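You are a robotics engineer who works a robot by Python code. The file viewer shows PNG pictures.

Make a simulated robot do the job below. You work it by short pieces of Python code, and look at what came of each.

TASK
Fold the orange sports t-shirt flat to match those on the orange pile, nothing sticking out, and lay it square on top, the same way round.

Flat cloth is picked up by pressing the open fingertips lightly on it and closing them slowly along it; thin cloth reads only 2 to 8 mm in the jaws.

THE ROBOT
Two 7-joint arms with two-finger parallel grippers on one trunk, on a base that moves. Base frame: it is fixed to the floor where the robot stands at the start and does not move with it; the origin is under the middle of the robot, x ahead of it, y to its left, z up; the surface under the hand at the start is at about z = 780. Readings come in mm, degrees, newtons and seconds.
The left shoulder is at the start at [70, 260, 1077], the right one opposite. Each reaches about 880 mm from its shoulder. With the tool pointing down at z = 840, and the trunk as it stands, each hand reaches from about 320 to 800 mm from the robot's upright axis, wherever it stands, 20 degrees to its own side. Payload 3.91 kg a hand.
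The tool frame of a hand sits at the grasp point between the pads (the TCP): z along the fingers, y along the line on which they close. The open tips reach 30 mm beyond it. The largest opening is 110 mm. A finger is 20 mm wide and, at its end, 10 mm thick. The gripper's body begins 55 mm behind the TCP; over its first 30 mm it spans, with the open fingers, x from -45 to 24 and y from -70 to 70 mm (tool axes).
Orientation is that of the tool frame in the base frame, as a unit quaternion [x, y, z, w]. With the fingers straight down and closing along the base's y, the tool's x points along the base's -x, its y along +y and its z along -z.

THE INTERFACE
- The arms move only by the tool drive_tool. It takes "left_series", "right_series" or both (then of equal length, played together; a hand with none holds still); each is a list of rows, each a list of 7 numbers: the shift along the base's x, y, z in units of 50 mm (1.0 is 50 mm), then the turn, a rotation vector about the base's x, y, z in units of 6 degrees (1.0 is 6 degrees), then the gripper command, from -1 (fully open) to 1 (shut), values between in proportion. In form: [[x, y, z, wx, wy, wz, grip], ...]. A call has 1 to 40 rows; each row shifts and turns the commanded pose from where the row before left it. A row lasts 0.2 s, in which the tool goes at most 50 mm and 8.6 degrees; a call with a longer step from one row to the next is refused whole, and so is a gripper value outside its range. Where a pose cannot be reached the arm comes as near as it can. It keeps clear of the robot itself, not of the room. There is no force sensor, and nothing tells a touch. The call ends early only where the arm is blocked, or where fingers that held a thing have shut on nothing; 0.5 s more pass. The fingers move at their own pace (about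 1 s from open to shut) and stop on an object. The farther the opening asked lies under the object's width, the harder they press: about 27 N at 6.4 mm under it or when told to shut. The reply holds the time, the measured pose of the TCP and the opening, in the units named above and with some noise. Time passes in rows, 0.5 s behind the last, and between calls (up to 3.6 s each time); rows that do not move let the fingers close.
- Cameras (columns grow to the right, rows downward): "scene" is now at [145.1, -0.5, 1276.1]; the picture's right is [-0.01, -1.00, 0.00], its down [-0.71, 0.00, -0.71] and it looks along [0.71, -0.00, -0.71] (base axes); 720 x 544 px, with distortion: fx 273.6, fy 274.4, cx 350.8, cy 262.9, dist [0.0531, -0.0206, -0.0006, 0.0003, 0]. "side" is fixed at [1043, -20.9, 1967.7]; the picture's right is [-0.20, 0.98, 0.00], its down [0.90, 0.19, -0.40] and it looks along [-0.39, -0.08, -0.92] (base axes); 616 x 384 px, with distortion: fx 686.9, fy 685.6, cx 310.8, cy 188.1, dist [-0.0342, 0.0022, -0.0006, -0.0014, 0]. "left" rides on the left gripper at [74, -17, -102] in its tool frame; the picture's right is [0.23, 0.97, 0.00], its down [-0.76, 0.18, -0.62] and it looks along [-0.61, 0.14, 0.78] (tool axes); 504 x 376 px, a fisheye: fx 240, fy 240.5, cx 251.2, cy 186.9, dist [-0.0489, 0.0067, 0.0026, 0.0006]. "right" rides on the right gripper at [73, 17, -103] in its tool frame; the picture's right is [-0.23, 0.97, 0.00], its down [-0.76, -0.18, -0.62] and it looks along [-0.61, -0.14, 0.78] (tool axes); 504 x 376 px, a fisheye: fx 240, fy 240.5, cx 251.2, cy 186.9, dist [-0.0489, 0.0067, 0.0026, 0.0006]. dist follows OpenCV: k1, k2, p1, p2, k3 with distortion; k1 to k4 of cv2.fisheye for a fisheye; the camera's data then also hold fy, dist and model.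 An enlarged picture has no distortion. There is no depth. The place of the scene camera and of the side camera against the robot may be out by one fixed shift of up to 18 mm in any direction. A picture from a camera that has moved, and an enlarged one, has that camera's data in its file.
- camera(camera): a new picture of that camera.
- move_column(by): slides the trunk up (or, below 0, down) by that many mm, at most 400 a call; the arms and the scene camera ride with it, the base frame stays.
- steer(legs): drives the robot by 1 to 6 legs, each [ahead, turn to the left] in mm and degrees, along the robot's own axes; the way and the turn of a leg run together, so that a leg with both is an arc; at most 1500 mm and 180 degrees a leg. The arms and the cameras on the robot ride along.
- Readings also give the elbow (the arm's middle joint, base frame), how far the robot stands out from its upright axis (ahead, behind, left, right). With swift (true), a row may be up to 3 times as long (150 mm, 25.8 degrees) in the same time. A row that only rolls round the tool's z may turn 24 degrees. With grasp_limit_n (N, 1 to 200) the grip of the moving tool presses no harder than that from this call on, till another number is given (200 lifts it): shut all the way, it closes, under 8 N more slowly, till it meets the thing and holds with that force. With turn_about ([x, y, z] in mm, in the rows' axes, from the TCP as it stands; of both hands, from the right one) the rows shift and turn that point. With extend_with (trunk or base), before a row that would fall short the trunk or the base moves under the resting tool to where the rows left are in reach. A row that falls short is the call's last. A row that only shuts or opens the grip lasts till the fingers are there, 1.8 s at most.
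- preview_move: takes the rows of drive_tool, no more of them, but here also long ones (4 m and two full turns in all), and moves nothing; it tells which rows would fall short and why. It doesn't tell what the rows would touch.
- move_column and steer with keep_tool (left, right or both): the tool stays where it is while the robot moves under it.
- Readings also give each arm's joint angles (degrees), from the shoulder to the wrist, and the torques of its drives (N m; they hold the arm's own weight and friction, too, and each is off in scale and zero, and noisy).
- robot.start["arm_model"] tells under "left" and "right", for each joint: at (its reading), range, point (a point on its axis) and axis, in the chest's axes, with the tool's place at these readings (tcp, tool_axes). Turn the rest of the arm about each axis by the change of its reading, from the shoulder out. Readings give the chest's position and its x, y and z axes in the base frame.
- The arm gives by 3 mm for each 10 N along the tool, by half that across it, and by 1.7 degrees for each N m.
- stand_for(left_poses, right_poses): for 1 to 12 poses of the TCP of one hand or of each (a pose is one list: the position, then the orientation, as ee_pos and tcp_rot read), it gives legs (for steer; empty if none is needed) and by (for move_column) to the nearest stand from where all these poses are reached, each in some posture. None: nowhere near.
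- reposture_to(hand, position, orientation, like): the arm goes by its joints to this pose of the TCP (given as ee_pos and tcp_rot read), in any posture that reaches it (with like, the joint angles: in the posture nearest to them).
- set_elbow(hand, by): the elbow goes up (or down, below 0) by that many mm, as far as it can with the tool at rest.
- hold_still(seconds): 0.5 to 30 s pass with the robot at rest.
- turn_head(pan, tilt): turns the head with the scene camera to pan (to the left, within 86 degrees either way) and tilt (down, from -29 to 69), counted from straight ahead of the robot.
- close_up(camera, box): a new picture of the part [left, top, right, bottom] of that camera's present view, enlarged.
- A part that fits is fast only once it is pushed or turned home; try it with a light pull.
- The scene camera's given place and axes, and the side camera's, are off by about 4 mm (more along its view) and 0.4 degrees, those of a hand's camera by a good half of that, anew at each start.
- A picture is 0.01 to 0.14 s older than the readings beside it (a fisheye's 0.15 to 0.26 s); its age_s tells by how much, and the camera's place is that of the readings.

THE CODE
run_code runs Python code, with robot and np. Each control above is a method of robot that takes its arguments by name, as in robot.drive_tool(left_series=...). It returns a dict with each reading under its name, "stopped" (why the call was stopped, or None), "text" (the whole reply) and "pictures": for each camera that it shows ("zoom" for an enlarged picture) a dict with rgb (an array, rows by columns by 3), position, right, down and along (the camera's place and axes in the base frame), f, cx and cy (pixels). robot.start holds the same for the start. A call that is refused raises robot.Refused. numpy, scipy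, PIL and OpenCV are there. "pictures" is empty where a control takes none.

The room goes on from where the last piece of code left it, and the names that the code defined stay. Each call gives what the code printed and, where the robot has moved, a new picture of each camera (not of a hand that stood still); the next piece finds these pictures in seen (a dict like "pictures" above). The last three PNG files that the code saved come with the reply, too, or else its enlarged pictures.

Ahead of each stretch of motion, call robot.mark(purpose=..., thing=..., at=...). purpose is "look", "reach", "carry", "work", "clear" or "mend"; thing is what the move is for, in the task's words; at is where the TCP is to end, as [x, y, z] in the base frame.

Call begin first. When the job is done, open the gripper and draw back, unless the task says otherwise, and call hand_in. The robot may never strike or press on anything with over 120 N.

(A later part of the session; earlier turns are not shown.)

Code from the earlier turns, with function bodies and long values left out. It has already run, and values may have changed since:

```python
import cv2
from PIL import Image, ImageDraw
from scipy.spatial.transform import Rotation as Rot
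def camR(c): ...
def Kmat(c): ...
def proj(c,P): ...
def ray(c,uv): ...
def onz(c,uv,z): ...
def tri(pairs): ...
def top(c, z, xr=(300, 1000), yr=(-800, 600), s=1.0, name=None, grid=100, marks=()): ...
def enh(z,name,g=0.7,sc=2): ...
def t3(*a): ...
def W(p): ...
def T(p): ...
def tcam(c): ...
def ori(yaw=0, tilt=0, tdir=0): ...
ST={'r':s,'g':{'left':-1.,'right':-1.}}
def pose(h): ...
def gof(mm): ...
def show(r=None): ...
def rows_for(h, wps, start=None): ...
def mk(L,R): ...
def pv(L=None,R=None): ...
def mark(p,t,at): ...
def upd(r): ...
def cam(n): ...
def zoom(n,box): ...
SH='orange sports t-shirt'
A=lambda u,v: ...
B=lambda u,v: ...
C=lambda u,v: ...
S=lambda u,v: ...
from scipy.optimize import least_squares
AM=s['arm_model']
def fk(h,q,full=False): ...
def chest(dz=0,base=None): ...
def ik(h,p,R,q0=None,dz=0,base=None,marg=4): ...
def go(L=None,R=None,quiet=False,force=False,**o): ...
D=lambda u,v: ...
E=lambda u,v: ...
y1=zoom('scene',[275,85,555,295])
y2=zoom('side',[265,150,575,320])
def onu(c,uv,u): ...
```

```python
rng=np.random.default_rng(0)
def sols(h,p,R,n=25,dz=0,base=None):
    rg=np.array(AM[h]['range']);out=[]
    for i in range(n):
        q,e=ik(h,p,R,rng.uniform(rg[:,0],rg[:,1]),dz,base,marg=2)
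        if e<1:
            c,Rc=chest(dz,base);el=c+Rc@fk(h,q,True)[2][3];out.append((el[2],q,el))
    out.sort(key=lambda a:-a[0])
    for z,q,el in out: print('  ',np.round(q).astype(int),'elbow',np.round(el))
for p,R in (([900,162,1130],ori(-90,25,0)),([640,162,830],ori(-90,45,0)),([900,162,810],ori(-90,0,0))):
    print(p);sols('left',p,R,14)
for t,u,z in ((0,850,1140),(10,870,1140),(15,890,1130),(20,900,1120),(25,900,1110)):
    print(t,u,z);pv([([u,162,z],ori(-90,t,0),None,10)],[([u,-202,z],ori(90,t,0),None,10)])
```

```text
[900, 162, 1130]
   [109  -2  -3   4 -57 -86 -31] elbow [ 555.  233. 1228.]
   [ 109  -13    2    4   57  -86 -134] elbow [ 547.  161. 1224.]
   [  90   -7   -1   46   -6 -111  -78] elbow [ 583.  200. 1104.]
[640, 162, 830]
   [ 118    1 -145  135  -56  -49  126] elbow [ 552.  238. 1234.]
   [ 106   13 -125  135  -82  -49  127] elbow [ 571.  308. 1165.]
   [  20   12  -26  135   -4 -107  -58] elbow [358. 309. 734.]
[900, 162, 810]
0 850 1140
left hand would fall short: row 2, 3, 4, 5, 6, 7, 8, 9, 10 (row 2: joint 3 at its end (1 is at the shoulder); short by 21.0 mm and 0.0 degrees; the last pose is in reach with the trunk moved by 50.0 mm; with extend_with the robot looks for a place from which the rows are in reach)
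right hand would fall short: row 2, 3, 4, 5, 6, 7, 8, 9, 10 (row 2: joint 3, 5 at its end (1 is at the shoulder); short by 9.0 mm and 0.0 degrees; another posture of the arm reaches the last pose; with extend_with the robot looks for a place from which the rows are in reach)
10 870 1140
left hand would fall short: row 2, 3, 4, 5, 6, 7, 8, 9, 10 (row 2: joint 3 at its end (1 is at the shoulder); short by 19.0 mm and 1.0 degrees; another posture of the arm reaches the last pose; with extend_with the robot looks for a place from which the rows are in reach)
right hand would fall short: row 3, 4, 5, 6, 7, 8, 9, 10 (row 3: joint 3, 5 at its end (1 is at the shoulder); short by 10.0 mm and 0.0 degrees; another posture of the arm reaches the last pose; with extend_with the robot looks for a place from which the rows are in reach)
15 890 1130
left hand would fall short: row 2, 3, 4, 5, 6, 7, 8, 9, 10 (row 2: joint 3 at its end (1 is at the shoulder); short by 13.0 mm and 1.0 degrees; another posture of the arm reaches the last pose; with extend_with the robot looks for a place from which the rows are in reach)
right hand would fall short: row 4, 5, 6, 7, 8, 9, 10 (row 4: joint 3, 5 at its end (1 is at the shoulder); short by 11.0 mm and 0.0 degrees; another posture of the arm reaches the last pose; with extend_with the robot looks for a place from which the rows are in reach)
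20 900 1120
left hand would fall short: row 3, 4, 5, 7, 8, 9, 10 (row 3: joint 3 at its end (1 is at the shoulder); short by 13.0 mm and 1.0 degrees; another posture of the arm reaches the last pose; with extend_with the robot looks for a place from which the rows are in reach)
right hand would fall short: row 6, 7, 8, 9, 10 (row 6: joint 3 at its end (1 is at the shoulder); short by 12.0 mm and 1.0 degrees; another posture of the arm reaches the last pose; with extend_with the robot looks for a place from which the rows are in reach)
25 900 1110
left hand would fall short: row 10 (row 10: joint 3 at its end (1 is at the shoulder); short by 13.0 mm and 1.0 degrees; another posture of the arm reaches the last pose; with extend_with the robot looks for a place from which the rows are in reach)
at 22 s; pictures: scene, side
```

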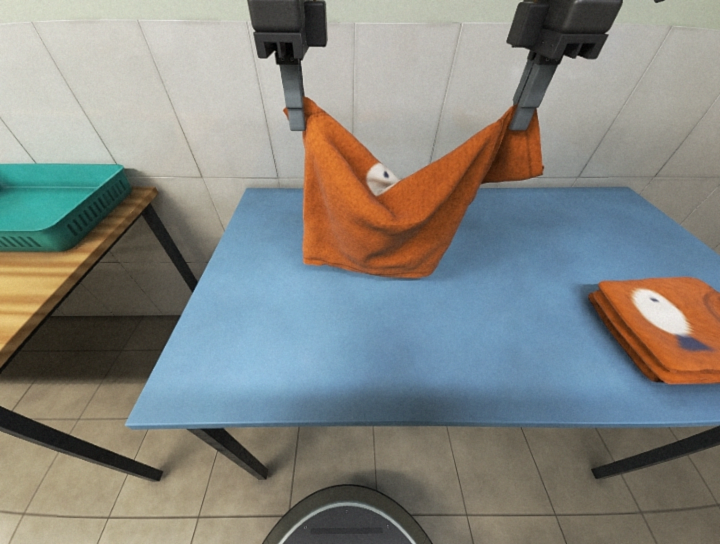

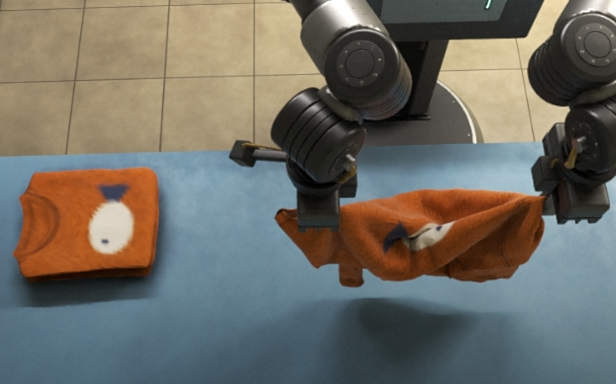

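```python
def _rod(a,t):
    K=np.array([[0,-a[2],a[1]],[a[2],0,-a[0]],[-a[1],a[0],0]]);return np.eye(3)+np.sin(t)*K+(1-np.cos(t))*K@K
_M={h:(np.array(AM[h]['point']),np.array(AM[h]['axis'])/np.linalg.norm(AM[h]['axis'],axis=1,keepdims=True),np.array(AM[h]['at']),np.array(AM[h]['tcp']),np.array(AM[h]['tool_axes']).T,np.array(AM[h]['range'])) for h in AM}
def fkj(h,q):
    pt,ax,at,tcp,ta,rg=_M[h];R=np.eye(3);t=np.zeros(3);P=[];A=[]
    for i in range(7):
        P.append(R@pt[i]+t);A.append(R@ax[i]);Ri=_rod(ax[i],np.radians(q[i]-at[i]));t=R@(pt[i]-Ri@pt[i])+t;R=R@Ri
    p=R@tcp+t;P=np.array(P);A=np.array(A)
    return p,R@ta,np.r_[np.cross(A,p-P).T,200*A.T]*np.pi/180,P
def ik(h,p,R,q0=None,dz=0,base=None,marg=2):
    c,Rc=chest(dz,base);pl=Rc.T@(np.array(p)-c);Rl=Rc.T@R.as_matrix();rg=_M[h][5]
    q=np.array(ST['r'][h+'_joint angles'] if q0 is None else q0,float);lo,hi=rg[:,0]+marg,rg[:,1]-marg;q=np.clip(q,lo,hi)
    for it in range(60):
        P,Q,J,_=fkj(h,q);e=np.r_[pl-P,200*cv2.Rodrigues(Rl@Q.T)[0].ravel()];n=np.linalg.norm(e)
        if n<.3:break
        e=e*min(1,60/n);fr=np.ones(7,bool)
        for k in range(4):
            Jf=J*fr;d=Jf.T@np.linalg.solve(Jf@Jf.T+.05*np.eye(6),e);b=((q<=lo)&(d<0))|((q>=hi)&(d>0))
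            if not b.any():break
            fr&=~b
        q=np.clip(q+d*min(1,12/max(1e-9,abs(d).max())),lo,hi)
    return q,float(n)
QN={'left':[110,5,-120,80,-65,25,90],'right':[110,5,-120,80,-65,25,90]}
def rmap(h,z,R,dz,base=None,us=range(1000,399,-50),vs=range(350,-351,-50)):
    return ['%4d '%u+''.join('#' if ik(h,[u,v,z],R,QN[h],dz,base)[1]<1 else '.' for v in vs) for u in us]
for z,R,nm in ((810,ori(-70),'z810'),(1000,ori(-70),'z1000'),(1130,ori(-90,25),'z1130 t25'),(820,ori(-90,40),'z820 t40')):
    print(nm,' dz=0,70,140,210');M=[rmap('left',z,R,dz) for dz in (0,70,140,210)]
    for l in zip(*M):print('   '.join(l))
```

```text
z810  dz=0,70,140,210
1000 ...............   1000 ...............   1000 ...............   1000 ...............
 950 ...............    950 ...............    950 ...............    950 ...............
 900 ...............    900 ...............    900 ...............    900 ...............
 850 ...............    850 ...............    850 ...............    850 ...............
 800 ########.......    800 #######........    800 #######........    800 #####..........
 750 #########......    750 #########......    750 ########.......    750 ########.......
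 700 ##########.....    700 #########......    700 #########......    700 #########......
 650 ##########.....    650 ##########.....    650 ##########.....    650 ##########.....
 600 ##########.....    600 ##########.....    600 ##########.....    600 ##########.....
 550 ###########....    550 ###########....    550 ##########.....    550 ##########.....
 500 ##########.....    500 ##########.....    500 ##########.....    500 ###########....
 450 .....#####.....    450 #...######.....    450 ##########.....    450 ##########.....
 400 .......##......    400 ......###......    400 ##.#######.....    400 ##########.....
z1000  dz=0,70,140,210
1000 ...............   1000 ...............   1000 ...............   1000 ...............
 950 ...............    950 ...............    950 ...............    950 ...............
 900 ...............    900 ...............    900 ...............    900 ...............
 850 ...............    850 ...............    850 ...............    850 ...............
 800 .#####.........    800 #######........    800 ########.......    800 ########.......
 750 #########......    750 #########......    750 #########......    750 #########......
 700 #########......    700 #########......    700 ##########.....    700 ##########.....
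 650 ##########.....    650 ##########.....    650 ##########.....    650 ##########.....
 600 ##########.....    600 ##########.....    600 ###########....    600 ##########.....
 550 ###########....    550 ###########....    550 ###########....    550 ###########....
 500 ###########....    500 ###########....    500 ###########....    500 ##########.....
 450 .....######....    450 ......#####....    450 ......####.....    450 .....#####.....
 400 ......#####....    400 .......###.....    400 .......###.....    400 ......###......
z1130 t25  dz=0,70,140,210
1000 ...............   1000 ...............   1000 ...............   1000 ...............
 950 ...............    950 ...............    950 ...............    950 .###...........
 900 ...............    900 ######.........    900 #######........    900 ########.......
 850 #######........    850 ########.......    850 ########.......    850 #########......
 800 ########.......    800 #########......    800 #########......    800 ##########.....
 750 #########......    750 ##########.....    750 ##########.....    750 ##########.....
 700 ##########.....    700 ##########.....    700 ##########.....    700 ##########.....
 650 ##########.....    650 ###########....    650 ###########....    650 ###########....
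 600 ###########....    600 ###########....    600 ###########....    600 ##########.....
 550 ###########....    550 ###########....    550 #...######.....    550 .....#####.....
 500 .##########....    500 .....######....    500 ......####.....    500 .......###.....
 450 .....######....    450 ......#####....    450 .......###.....    450 .......##......
 400 ......#####....    400 .......####....    400 ........#......    400 ...............
z820 t40  dz=0,70,140,210
1000 .###...........   1000 ...............   1000 ...............   1000 ...............
 950 #######........    950 #######........    950 #####..........    950 ...............
 900 ##########.....    900 #########......    900 #########......    900 #######........
 850 ##########.....    850 ##########.....    850 ##########.....    850 ########.......
 800 ###########....    800 ###########....    800 ###########....    800 ##########.....
 750 ###########....    750 ###########....    750 ###########....    750 ###########....
 700 ##########.....    700 ############...    700 ############...    700 ###########....
 650 ##########.....    650 ##########.....    650 ############...    650 ############...
 600 ##.######......    600 #########......    600 #########..#...    600 ############...
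 550 ......#........    550 #..............    550 ###........#...    550 #####.##...#...
 500 ...............    500 ...............    500 ###........#...    500 #.##......##...
 450 ...............    450 ...............    450 #..........#...    450 .###......##...
 400 ...............    400 ...............    400 ...............    400 .##.......##...
at 22 s; pictures: none, as the robot has not moved
```

```python
def tip(p,R): return np.array(p,float)-30*R.as_matrix()[:,2]
def tipof(h):
    p,R=pose(h);return p+30*R.as_matrix()[:,2]
def wp(p,R,g=None,n=5): return (tip(p,R),R,g,n)
mark('work',SH,[910,160,1140])
upd(robot.move_column(by=140,keep_tool='both'))
r=go([wp([920,165,1125],ori(-90,25,0),None,11),(None,None,None,2)],[wp([920,-200,1125],ori(90,25,0),None,11),(None,None,None,2)])
y1=zoom('scene',[240,130,500,320]);enh(y1,'a.png',.7,2)
```

```text
left [ 700.    50.  1159.3] z [-0.0, -0.0, -1.0] y [1.0, -0.0, -0.0] open 4.2 q [132.0, -0.6, -127.3, 80.1, -60.1, 47.6, 78.9]
right [ 700.6 -250.3 1158.7] z [0.0, -0.0, -1.0] y [-1.0, 0.0, -0.0] open 2.5 q [134.6, 19.8, -132.1, 90.4, -66.1, 41.1, 64.2]
t 24.9 base [138.2 -15.5] 0.0 chest z 1216.7 stopped None
left [ 907.1  166.1 1153. ] z [0.42, 0.0, -0.91] y [0.91, -0.0, 0.42] open 4.2 q [115.1, 1.0, -128.9, 39.3, -63.1, 29.2, 45.0]
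right [ 906.9 -199.  1152.4] z [0.42, 0.0, -0.91] y [-0.91, -0.0, -0.42] open 2.5 q [115.9, 3.1, -128.9, 42.6, -62.2, 28.2, 46.3]
t 28.4 base [138.2 -15.5] 0.0 chest z 1217.2 stopped None
at 29 s; pictures: scene, right, left, side, a.png
```

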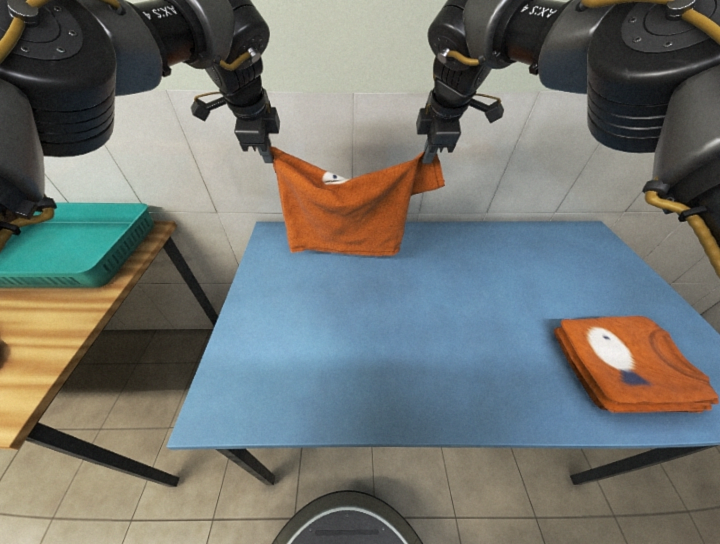

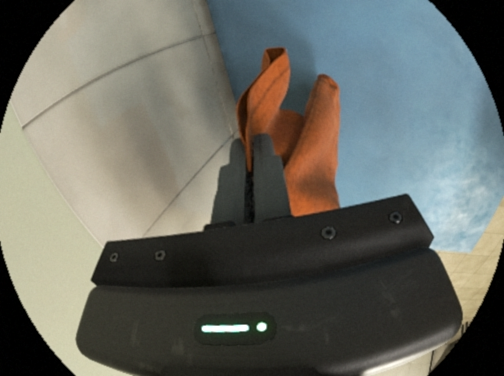

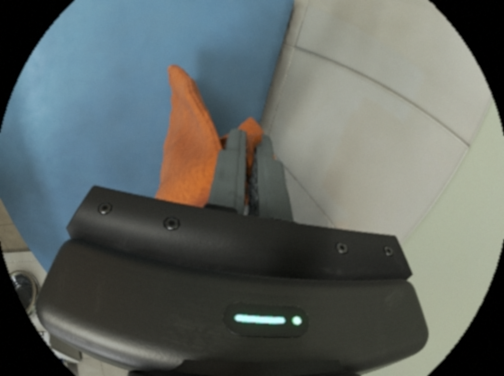

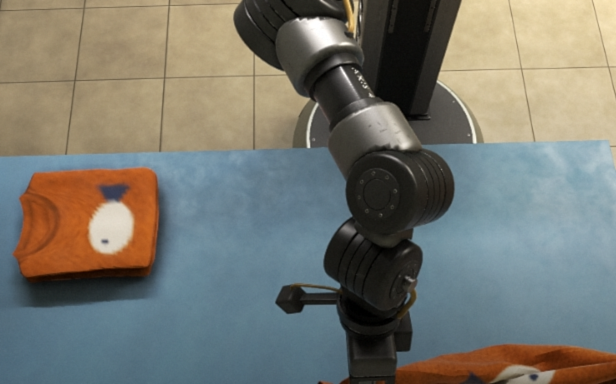

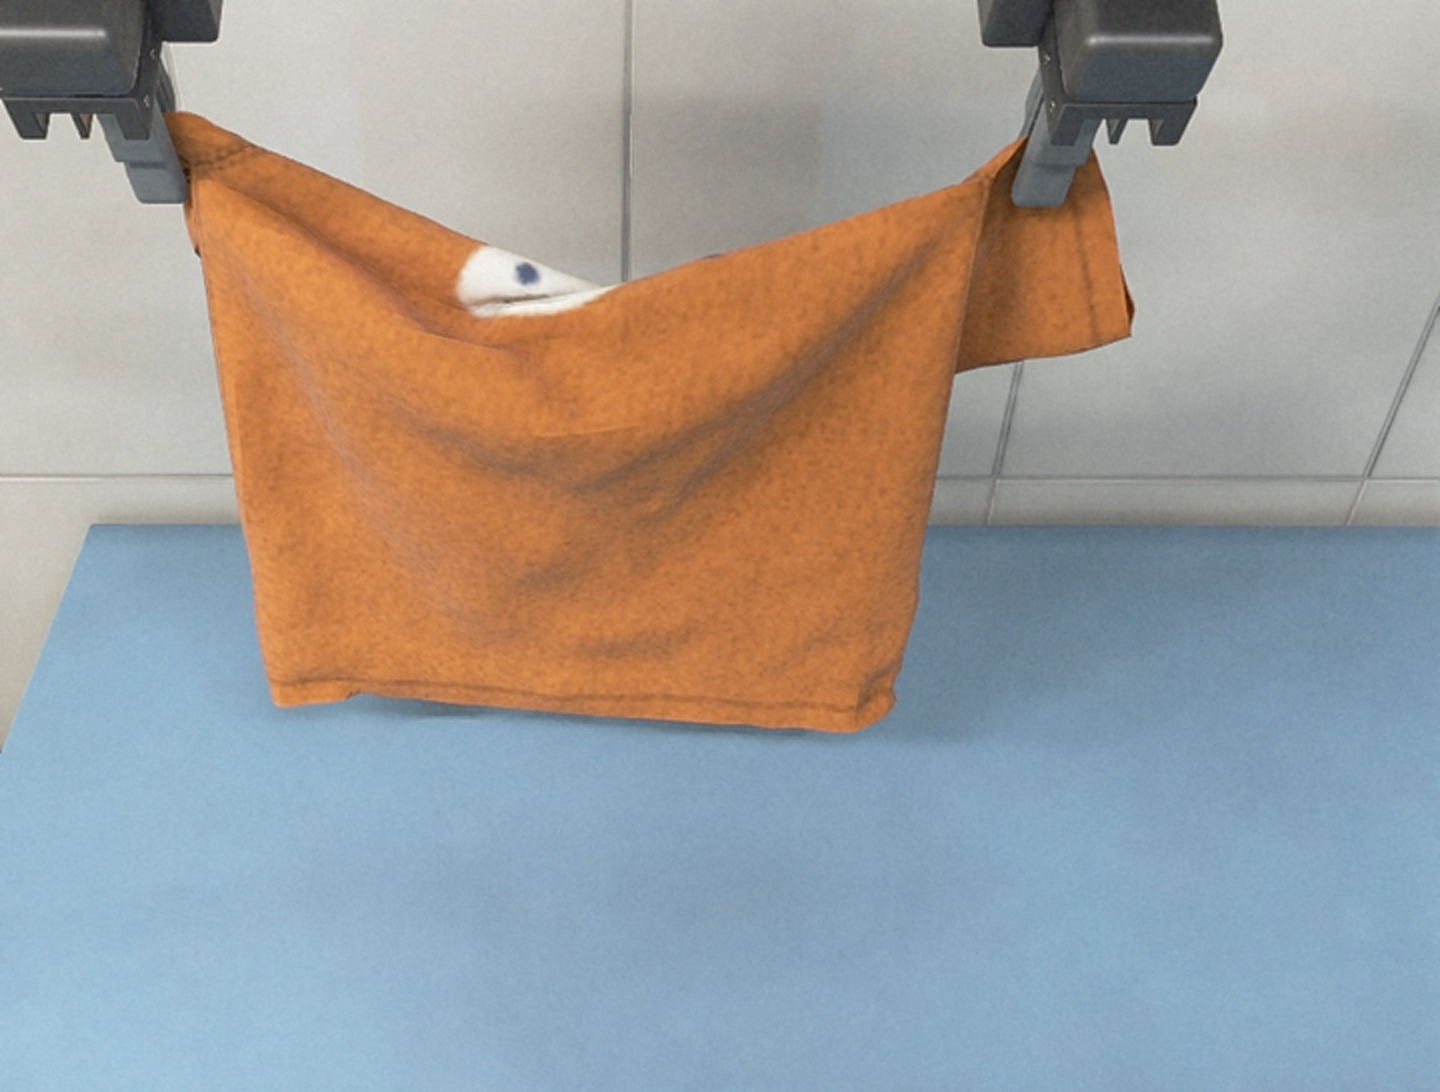

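```python
print(onu(y1,[[137,352],[445,358],[300,355]],915))
path=[(920,1110,25,2),(895,1070,25,2),(815,975,27,4),(725,880,30,4),(655,825,32,3),(625,808,32,2)]
mark('work',SH,[610,175,835])
r=go([wp([u,176,z],ori(-90,t,0),None,n) for u,z,t,n in path],[wp([u,-211,z],ori(90,t,0),None,n) for u,z,t,n in path])
```

```text
[[ 915.   177.3  822.4]
 [ 915.  -172.   813. ]
 [ 915.    -6.9  817.7]]
left [608.9 174.6 834.1] z [0.53, -0.0, -0.85] y [0.85, 0.0, 0.53] open 4.2 q [88.8, 21.5, -126.0, 123.4, -64.0, -51.7, 99.4]
right [ 608.4 -212.   834. ] z [0.53, -0.0, -0.85] y [-0.85, 0.0, -0.53] open 2.5 q [88.6, 22.8, -125.9, 124.2, -65.1, -52.3, 100.2]
t 33.2 base [138.2 -15.5] 0.0 chest z 1216.7 stopped None
at 33 s; pictures: scene, right, left, side
```

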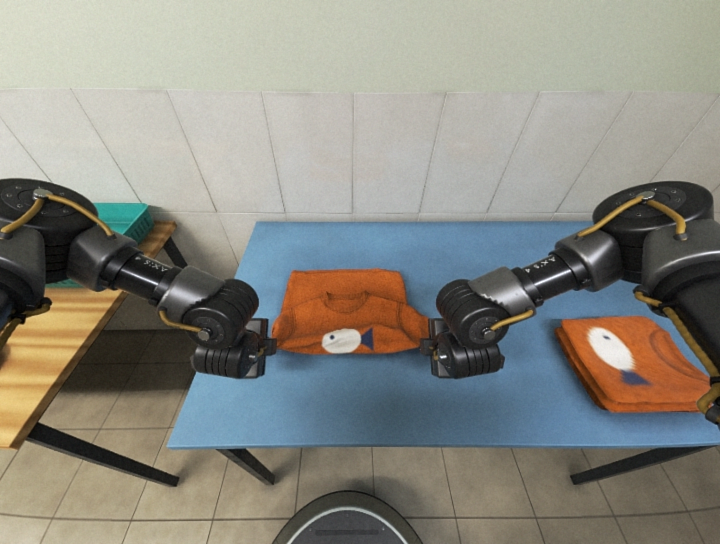

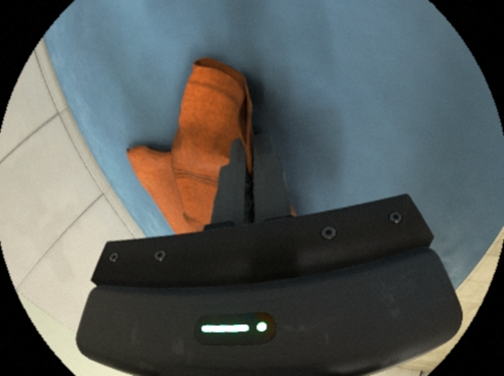

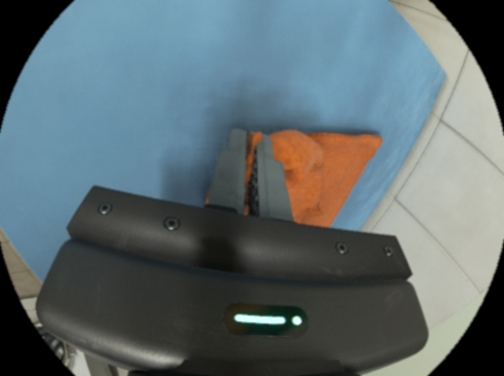

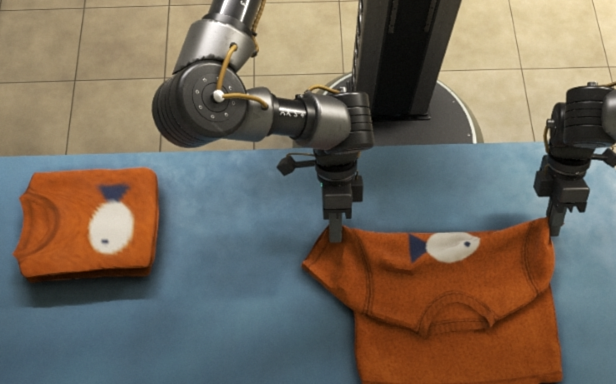

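```python
y1=zoom('scene',[255,255,450,370]);y2=zoom('side',[290,200,590,384])
enh(y1,'a.png',.7,2);enh(y2,'b.png',.6,2.3)
top(y2,795,(560,900),(-320,260),2.2,'c.png',50);
```

```text
at 33 s; pictures: a.png, b.png, c.png
```

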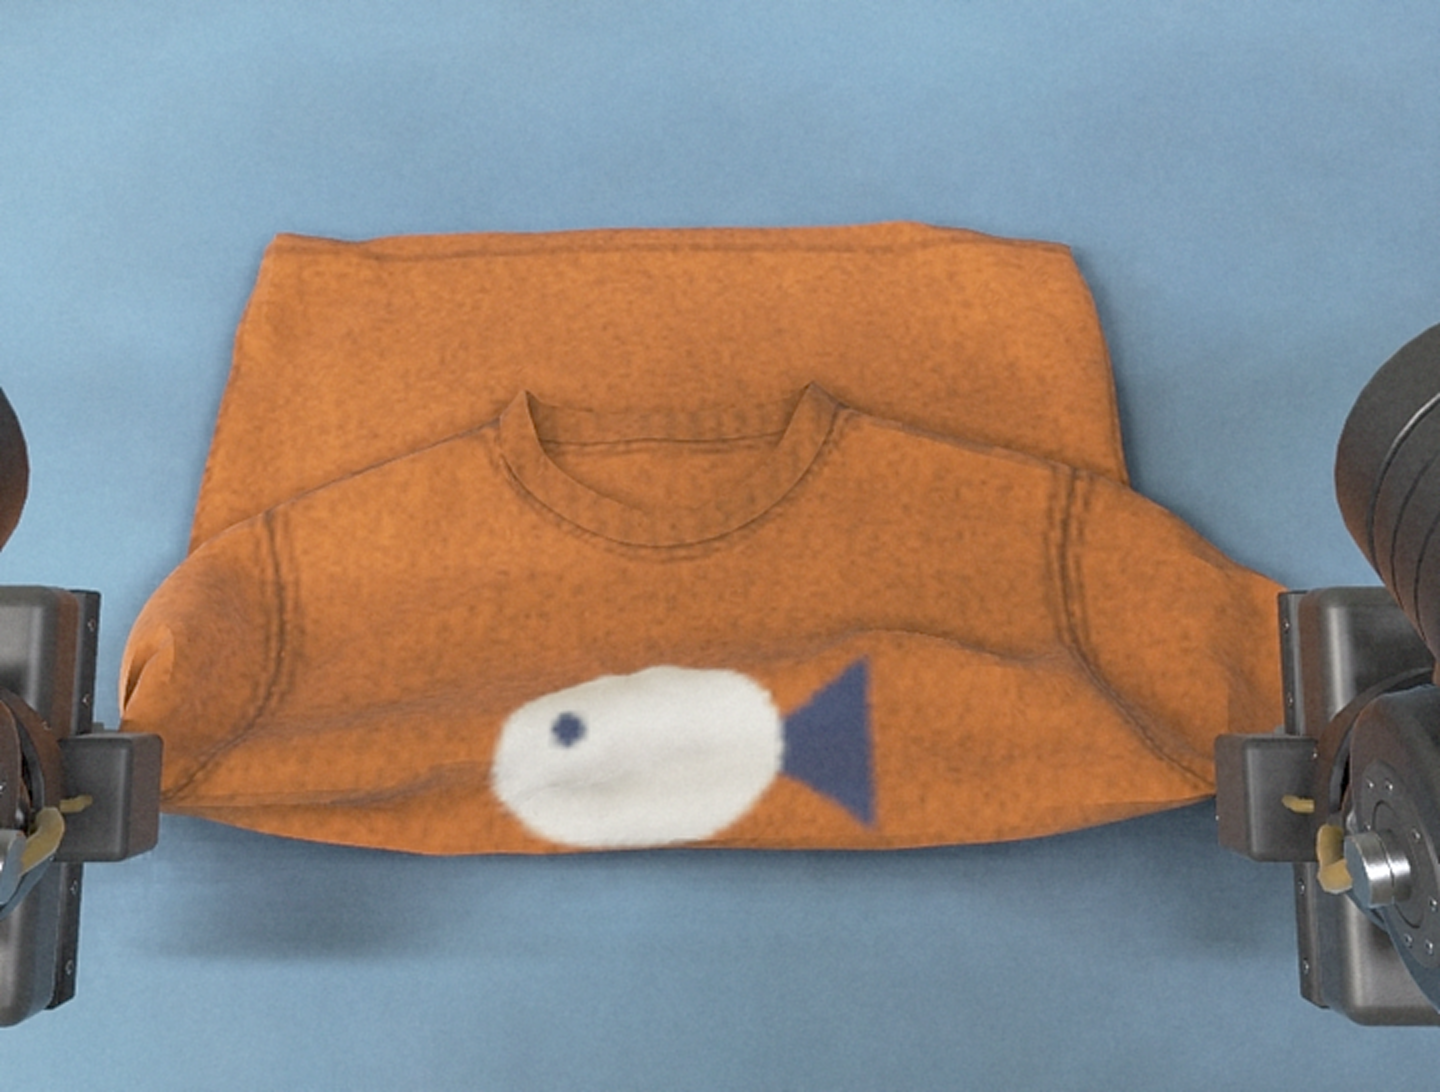

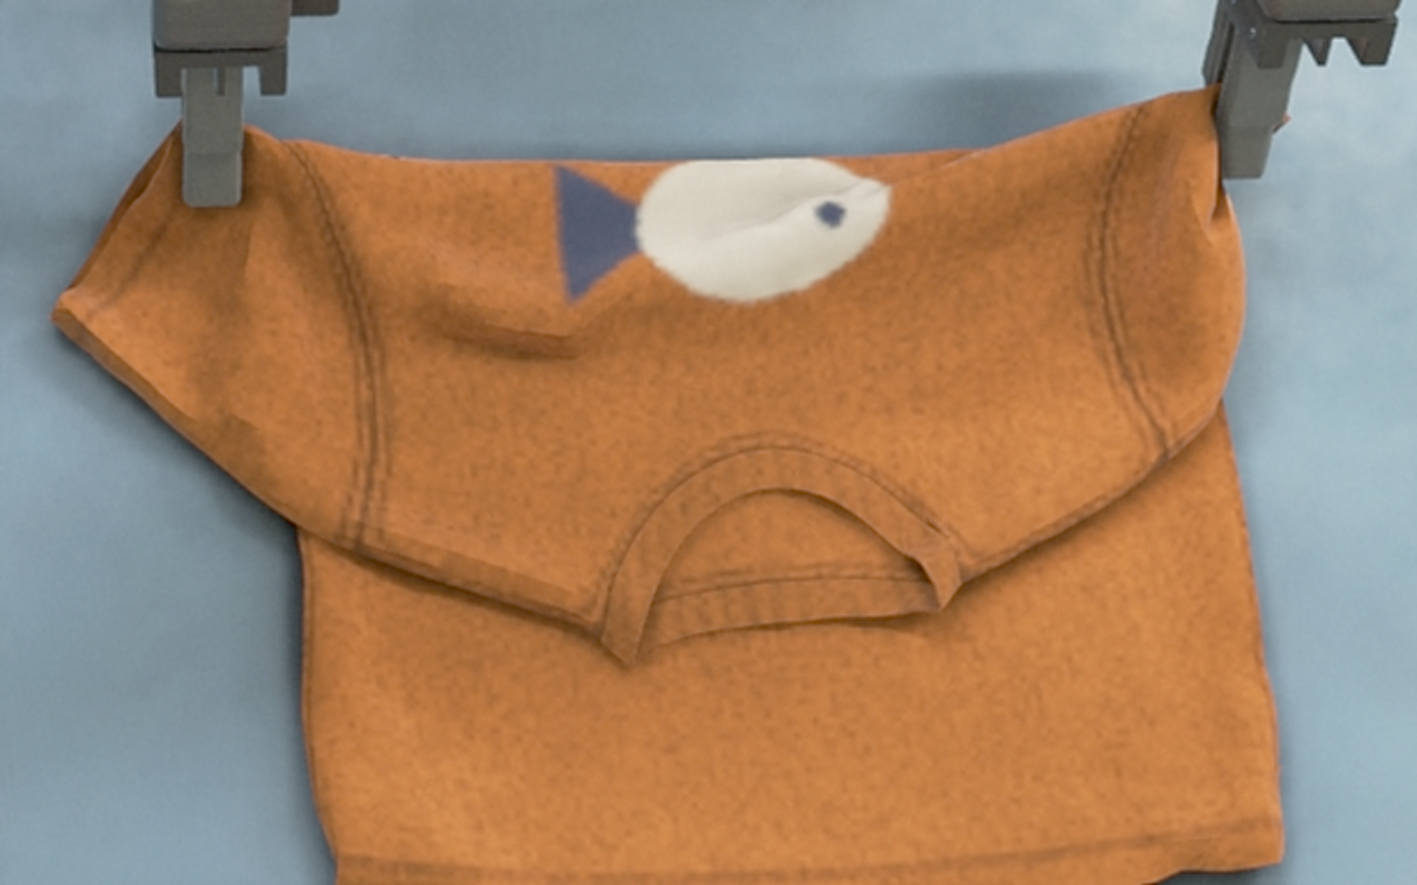

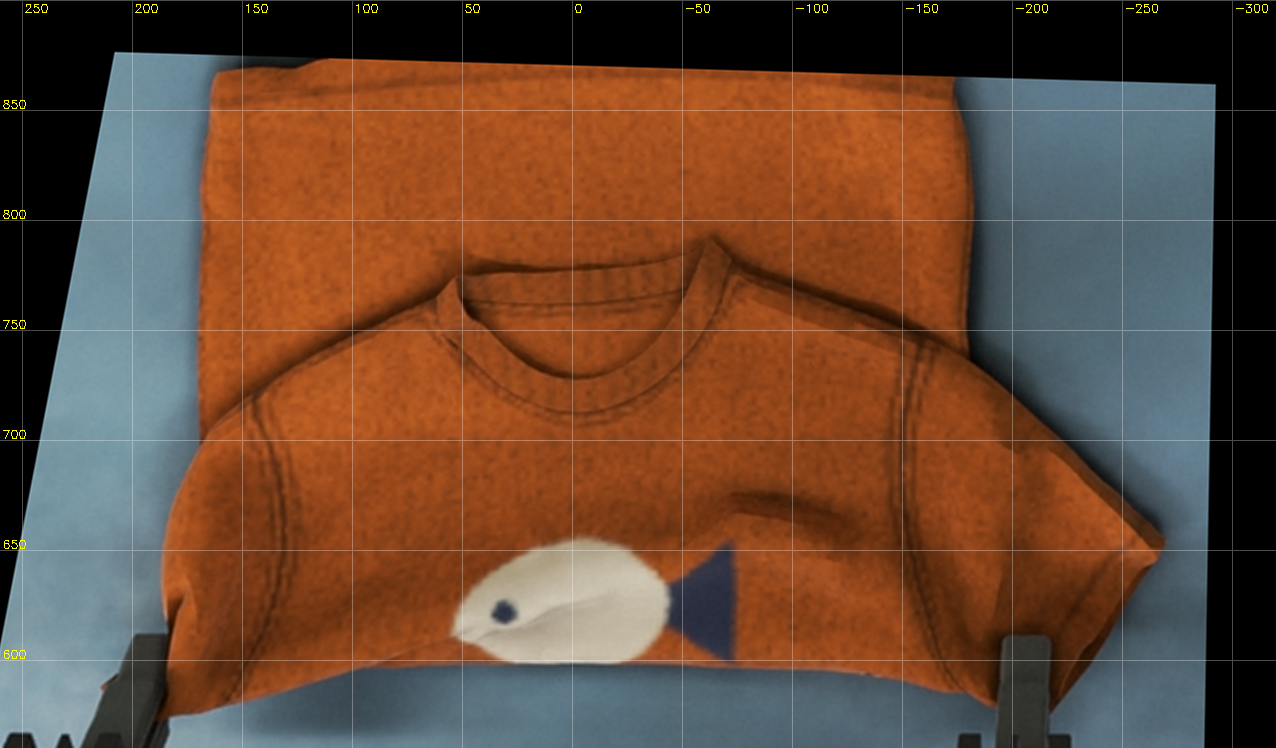

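```python
mark('clear',SH,[700,190,920])
r=go([(None,None,gof(36),3),wp([612,190,850],ori(-90,28,0),None,3),wp([720,175,900],ori(-90,0,0),None,6)],
     [(None,None,gof(36),3),wp([612,-215,850],ori(90,28,0),None,3),wp([735,-185,900],ori(90,0,0),None,6)])
```

```text
left [719.9 175.5 929.7] z [0.0, -0.0, -1.0] y [1.0, -0.0, 0.0] open 36.4 q [101.7, 18.8, -117.8, 84.9, -66.9, 12.9, 65.6]
right [ 734.8 -184.8  930.3] z [0.0, -0.0, -1.0] y [-1.0, 0.0, -0.0] open 35.6 q [100.8, 15.7, -117.1, 79.9, -67.8, 14.2, 65.0]
t 51.1 base [138.2 -15.5] 0.0 chest z 1216.3 stopped None
at 51 s; pictures: scene, right, left, side
```

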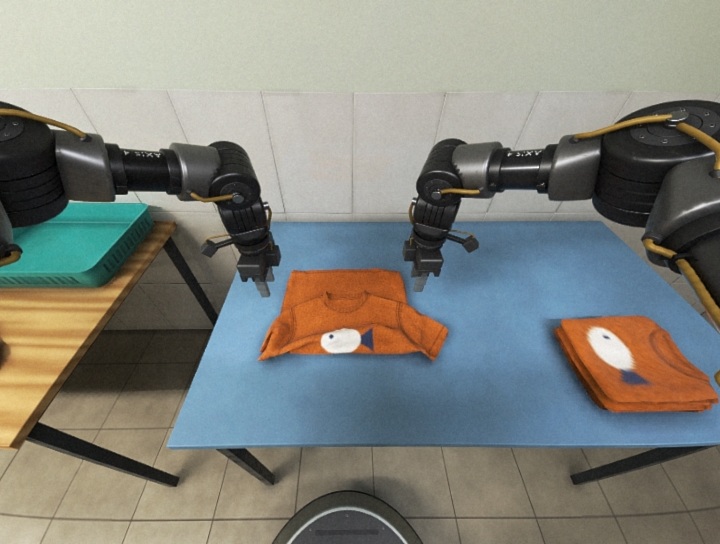

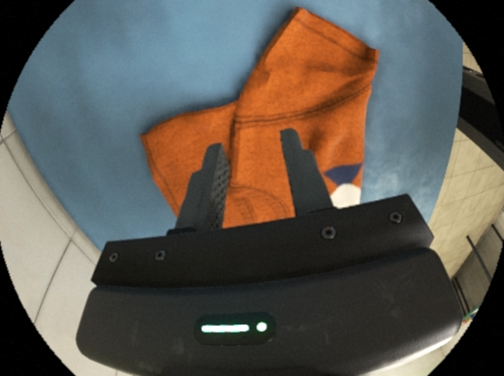

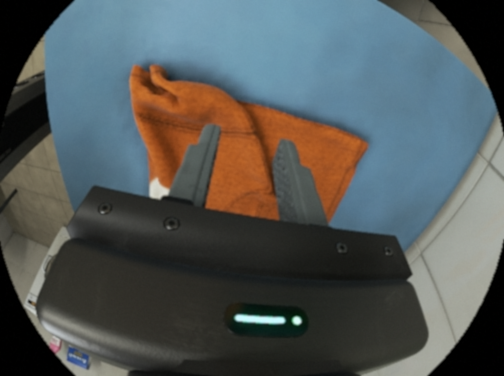

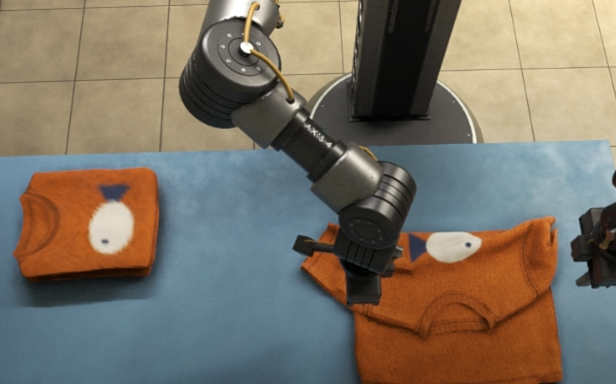

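```python
V={'scene':zoom('scene',[245,250,460,372]),'side':zoom('side',[290,200,590,384]),'left':zoom('left',[115,45,385,230]),'right':zoom('right',[130,0,390,230])}
fz=[zoom('scene',[230,250,300,303]),zoom('scene',[390,247,460,300])]
def box(h,opening,R=None,p=None):
    p,R=pose(h); return np.array([p+R.apply([x,sy*(opening/2+d),30]) for sy in (-1,1) for x,d in ((-10,0),(10,0),(10,10),(-10,10))])
def draw(c,pts,sc=1,col=(0,255,0),g=.7):
    im=cv2.resize((255*(c['rgb']/255.)**g).astype(np.uint8),None,fx=sc,fy=sc,interpolation=cv2.INTER_CUBIC)
    for q in proj(c,pts):
        if np.isfinite(q).all() and abs(q).max()<1e4: cv2.circle(im,(int(round((q[0]+.5)*sc-.5)),int(round((q[1]+.5)*sc-.5))),2,col,-1)
    return im
bl,br=box('left',36),box('right',36)
Image.fromarray(np.hstack([draw(fz[0],bl),draw(fz[1],br)])).save('a.png')
a,b=draw(V['left'],bl,1.6),draw(V['right'],br,1.6);print(a.shape,b.shape)
H=max(a.shape[0],b.shape[0]);pad=lambda x:np.pad(x,((0,H-x.shape[0]),(0,0),(0,0)))
Image.fromarray(np.hstack([pad(a),pad(b)])).save('b.png')
ims=[top(V[k],790,(560,900),(-300,250),1.4,None,0) for k in V]
Image.fromarray(np.vstack([np.hstack(ims[:2]),np.hstack(ims[2:])])).save('c.png')
```

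```text
(806, 806, 3) (806, 806, 3)
at 51 s; pictures: a.png, b.png, c.png
```

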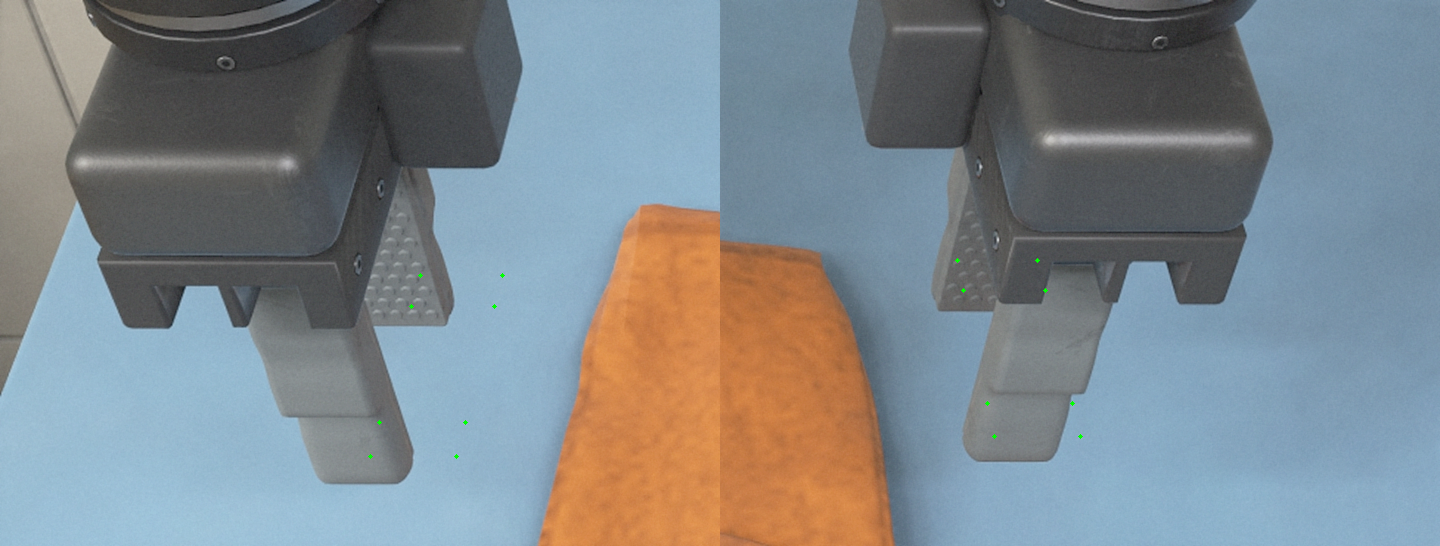

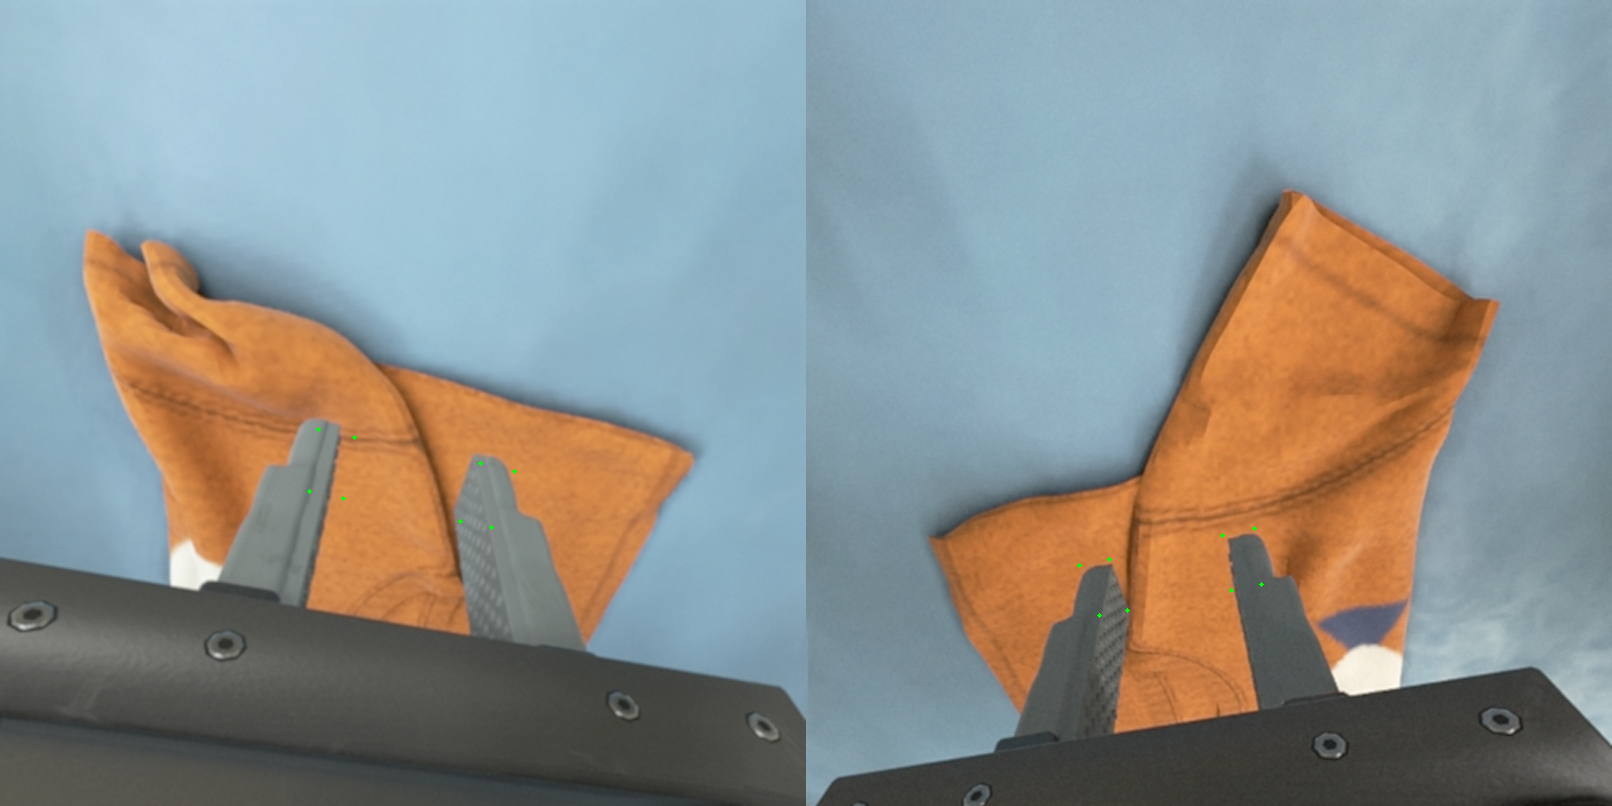

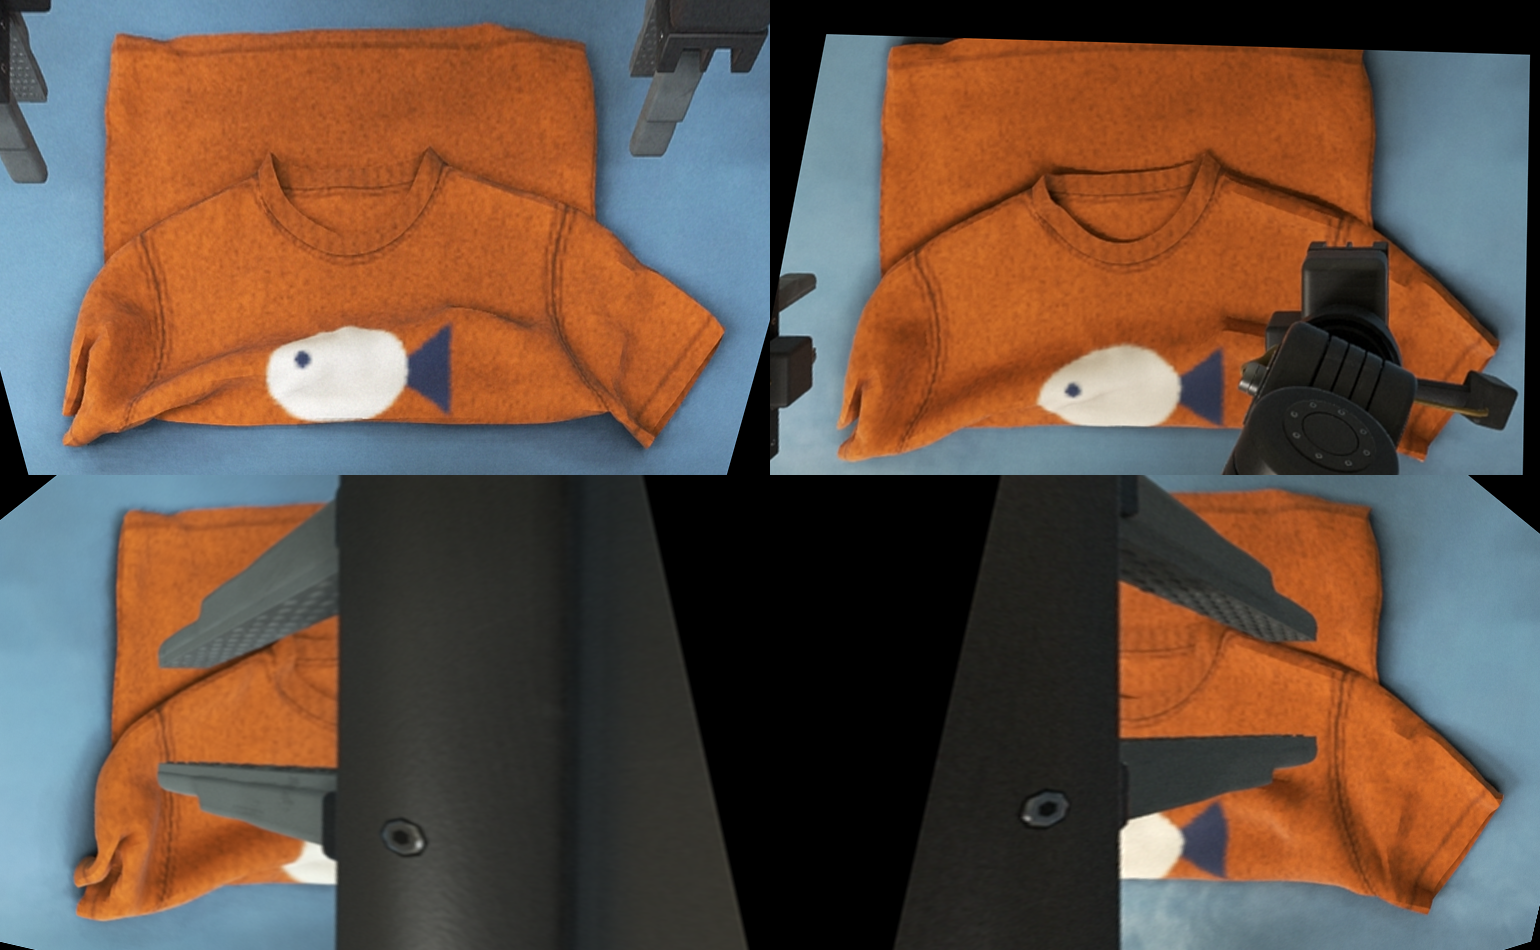

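```python
def hp(im,s1=1.0,s2=6):
    g=im.astype(np.float32)[...,0]+im.astype(np.float32)[...,1]*1.5; g=np.log(g+10)
    return cv2.GaussianBlur(g,(0,0),s1)-cv2.GaussianBlur(g,(0,0),s2)
def omask(im):
    f=im.astype(float);return ((f[...,0]>f[...,2]*1.8+10)&(f[...,0]>f[...,1]*1.3))
XR,YR,SS=(560,900),(-300,250),1.4
I={k:top(V[k],790,XR,YR,SS,None,0) for k in V};Hh={k:hp(I[k],1.2) for k in V};Mk={k:omask(I[k]) for k in V}
tracks=[];w=18;sr=22
for i in range(w+sr,I['scene'].shape[0]-w-sr,18):
  for j in range(w+sr,I['scene'].shape[1]-w-sr,18):
    if Mk['scene'][i-w:i+w,j-w:j+w].mean()<.95: continue
    tp=Hh['scene'][i-w:i+w+1,j-w:j+w+1];tr={'scene':proj(V['scene'],[XR[1]-i/SS,YR[1]-j/SS,790])[0]}
    for k in ('side','left','right'):
        if Mk[k][i-w:i+w,j-w:j+w].mean()<.9: continue
        m=cv2.matchTemplate(Hh[k][i-w-sr:i+w+sr+1,j-w-sr:j+w+sr+1],tp,cv2.TM_CCOEFF_NORMED);a,b=np.unravel_index(m.argmax(),m.shape)
        if m[a,b]<.55 or min(a,b)==0 or max(a,b)==2*sr: continue
        da=.5*(m[a-1,b]-m[a+1,b])/(m[a-1,b]-2*m[a,b]+m[a+1,b]);db=.5*(m[a,b-1]-m[a,b+1])/(m[a,b-1]-2*m[a,b]+m[a,b+1])
        tr[k]=proj(V[k],[XR[1]-(i+a+da-sr)/SS,YR[1]-(j+b+db-sr)/SS,790])[0]
    if len(tr)>1: tracks.append(tr)
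print(len(tracks),{k:sum(k in t for t in tracks) for k in V})
def adj(c,x):
    # x: shift and turn in the camera's own axes (an enlarged picture keeps them for the radial cameras)
    d=dict(c);R=c.get('R0',camR(c));d['position']=np.array(c['position'])+R.T@x[:3];Q=Rot.from_rotvec(R.T@np.radians(x[3:6]))
    for k in ('right','down','along'): d[k]=Q.apply(c[k])
    return d
for k in V: print(k,np.abs(camR(V[k])-camR(tcam(seen[k]))).max())
tp=lambda h,x:pose(h)[0]+pose(h)[1].apply(x)
known=[('scene',fz[0],[361,484],tp('left',[0,-28,30])),('scene',fz[0],[447,325],tp('left',[-10,18,30])),('scene',fz[1],[293,461],tp('right',[0,28,30])),('scene',fz[1],[218,310],tp('right',[-10,-18,30])),
('left',V['left'],[340/1.6,428/1.6],tp('left',[10,-18,30])),('left',V['left'],[472/1.6,454/1.6],tp('left',[10,18,30])),('right',V['right'],[306/1.6,566/1.6],tp('right',[10,-18,30])),('right',V['right'],[422/1.6,538/1.6],tp('right',[10,18,30]))]
zz=np.array([.53,0,-.848]);yy=np.array([.848,0,.53])
known+=[('side',y2,[212/2.3,206/2.3],np.array([608.4,-212,834])+29.5*zz+11*yy),('side',y2,[1245/2.3,178/2.3],np.array([608.9,174.6,834.1])+29.5*zz+12*yy)]
names=list(V);sig={'scene':[10]*3+[.4]*3,'side':[10]*3+[.4]*3,'left':[2]*3+[.25]*3,'right':[2]*3+[.25]*3}
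raysT={k:ray(V[k],[t.get(k,[0,0]) for t in tracks]) for k in V};has={k:np.array([k in t for t in tracks]) for k in V}
def solveP(X):
    A=np.zeros((len(tracks),3,3));b=np.zeros((len(tracks),3));Ms={}
    for i,k in enumerate(names):
        x=X[6*i:6*i+6];R=camR(V[k]);o=V[k]['position']+R.T@x[:3];v=Rot.from_rotvec(R.T@np.radians(x[3:])).apply(raysT[k])
        M=(np.eye(3)-v[:,:,None]*v[:,None,:])*has[k][:,None,None];A+=M;b+=M@o;Ms[k]=(M,o)
    P=np.linalg.solve(A,b[...,None])[...,0]
    return P,np.concatenate([(M@(P-o)[...,None])[...,0] for M,o in Ms.values()],1)
def res(X):
    P,e=solveP(X);out=[e.ravel()/1.0]
    for k,c,uv,p in known:
        d=adj(c,X[6*names.index(k):][:6]);v=ray(d,uv)[0];w_=p-d['position'];out.append((w_-v*(v@w_))/.5)
    out.append(X/np.concatenate([sig[k] for k in names]));return np.concatenate(out)
o=least_squares(res,np.zeros(24),loss='soft_l1');CAL={k:o.x[6*i:6*i+6] for i,k in enumerate(names)}
for k in CAL:print(k,np.round(CAL[k],2).tolist())
P,e=solveP(o.x);en=np.linalg.norm(e,axis=1);print(np.median(en),np.round(o.fun[-54:-24]*.5,1))
im=I['scene'].copy();im=cv2.resize(im,None,fx=2,fy=2)
for p,ee in zip(P,en):
    if ee<1: cv2.putText(im,'%.0f'%(p[2]-780),(int((YR[1]-p[1])*SS*2)-6,int((XR[1]-p[0])*SS*2)+4),0,.45,(255,255,255),1)
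Image.fromarray(im).save('a.png')
```

```text
405 {'scene': 405, 'side': 331, 'left': 54, 'right': 116}
scene 0.0
side 0.0
left 0.0
right 0.0
scene [5.66, -6.15, 12.86, -0.17, 0.28, -0.09]
side [3.57, 17.95, 2.23, 0.14, -0.33, 0.08]
left [1.39, 0.86, 0.19, -0.56, 0.54, -0.39]
right [-1.3, -1.31, -0.15, -0.08, 0.1, 0.13]
0.21714326887678181 [ 0.4  1.1  0.7 -0.4  1.4  0.2  0.2  0.4  0.1  0.   0.3 -0.1  1.1  0.5 -0.2 -0.2 -0.4  0.1 -0.3 -1.1 -0.6  1.1 -0.2 -0.1 -0.7 -0.6  0.2 -0.5 -2.1 -0.6]
at 51 s; pictures: a.png
```

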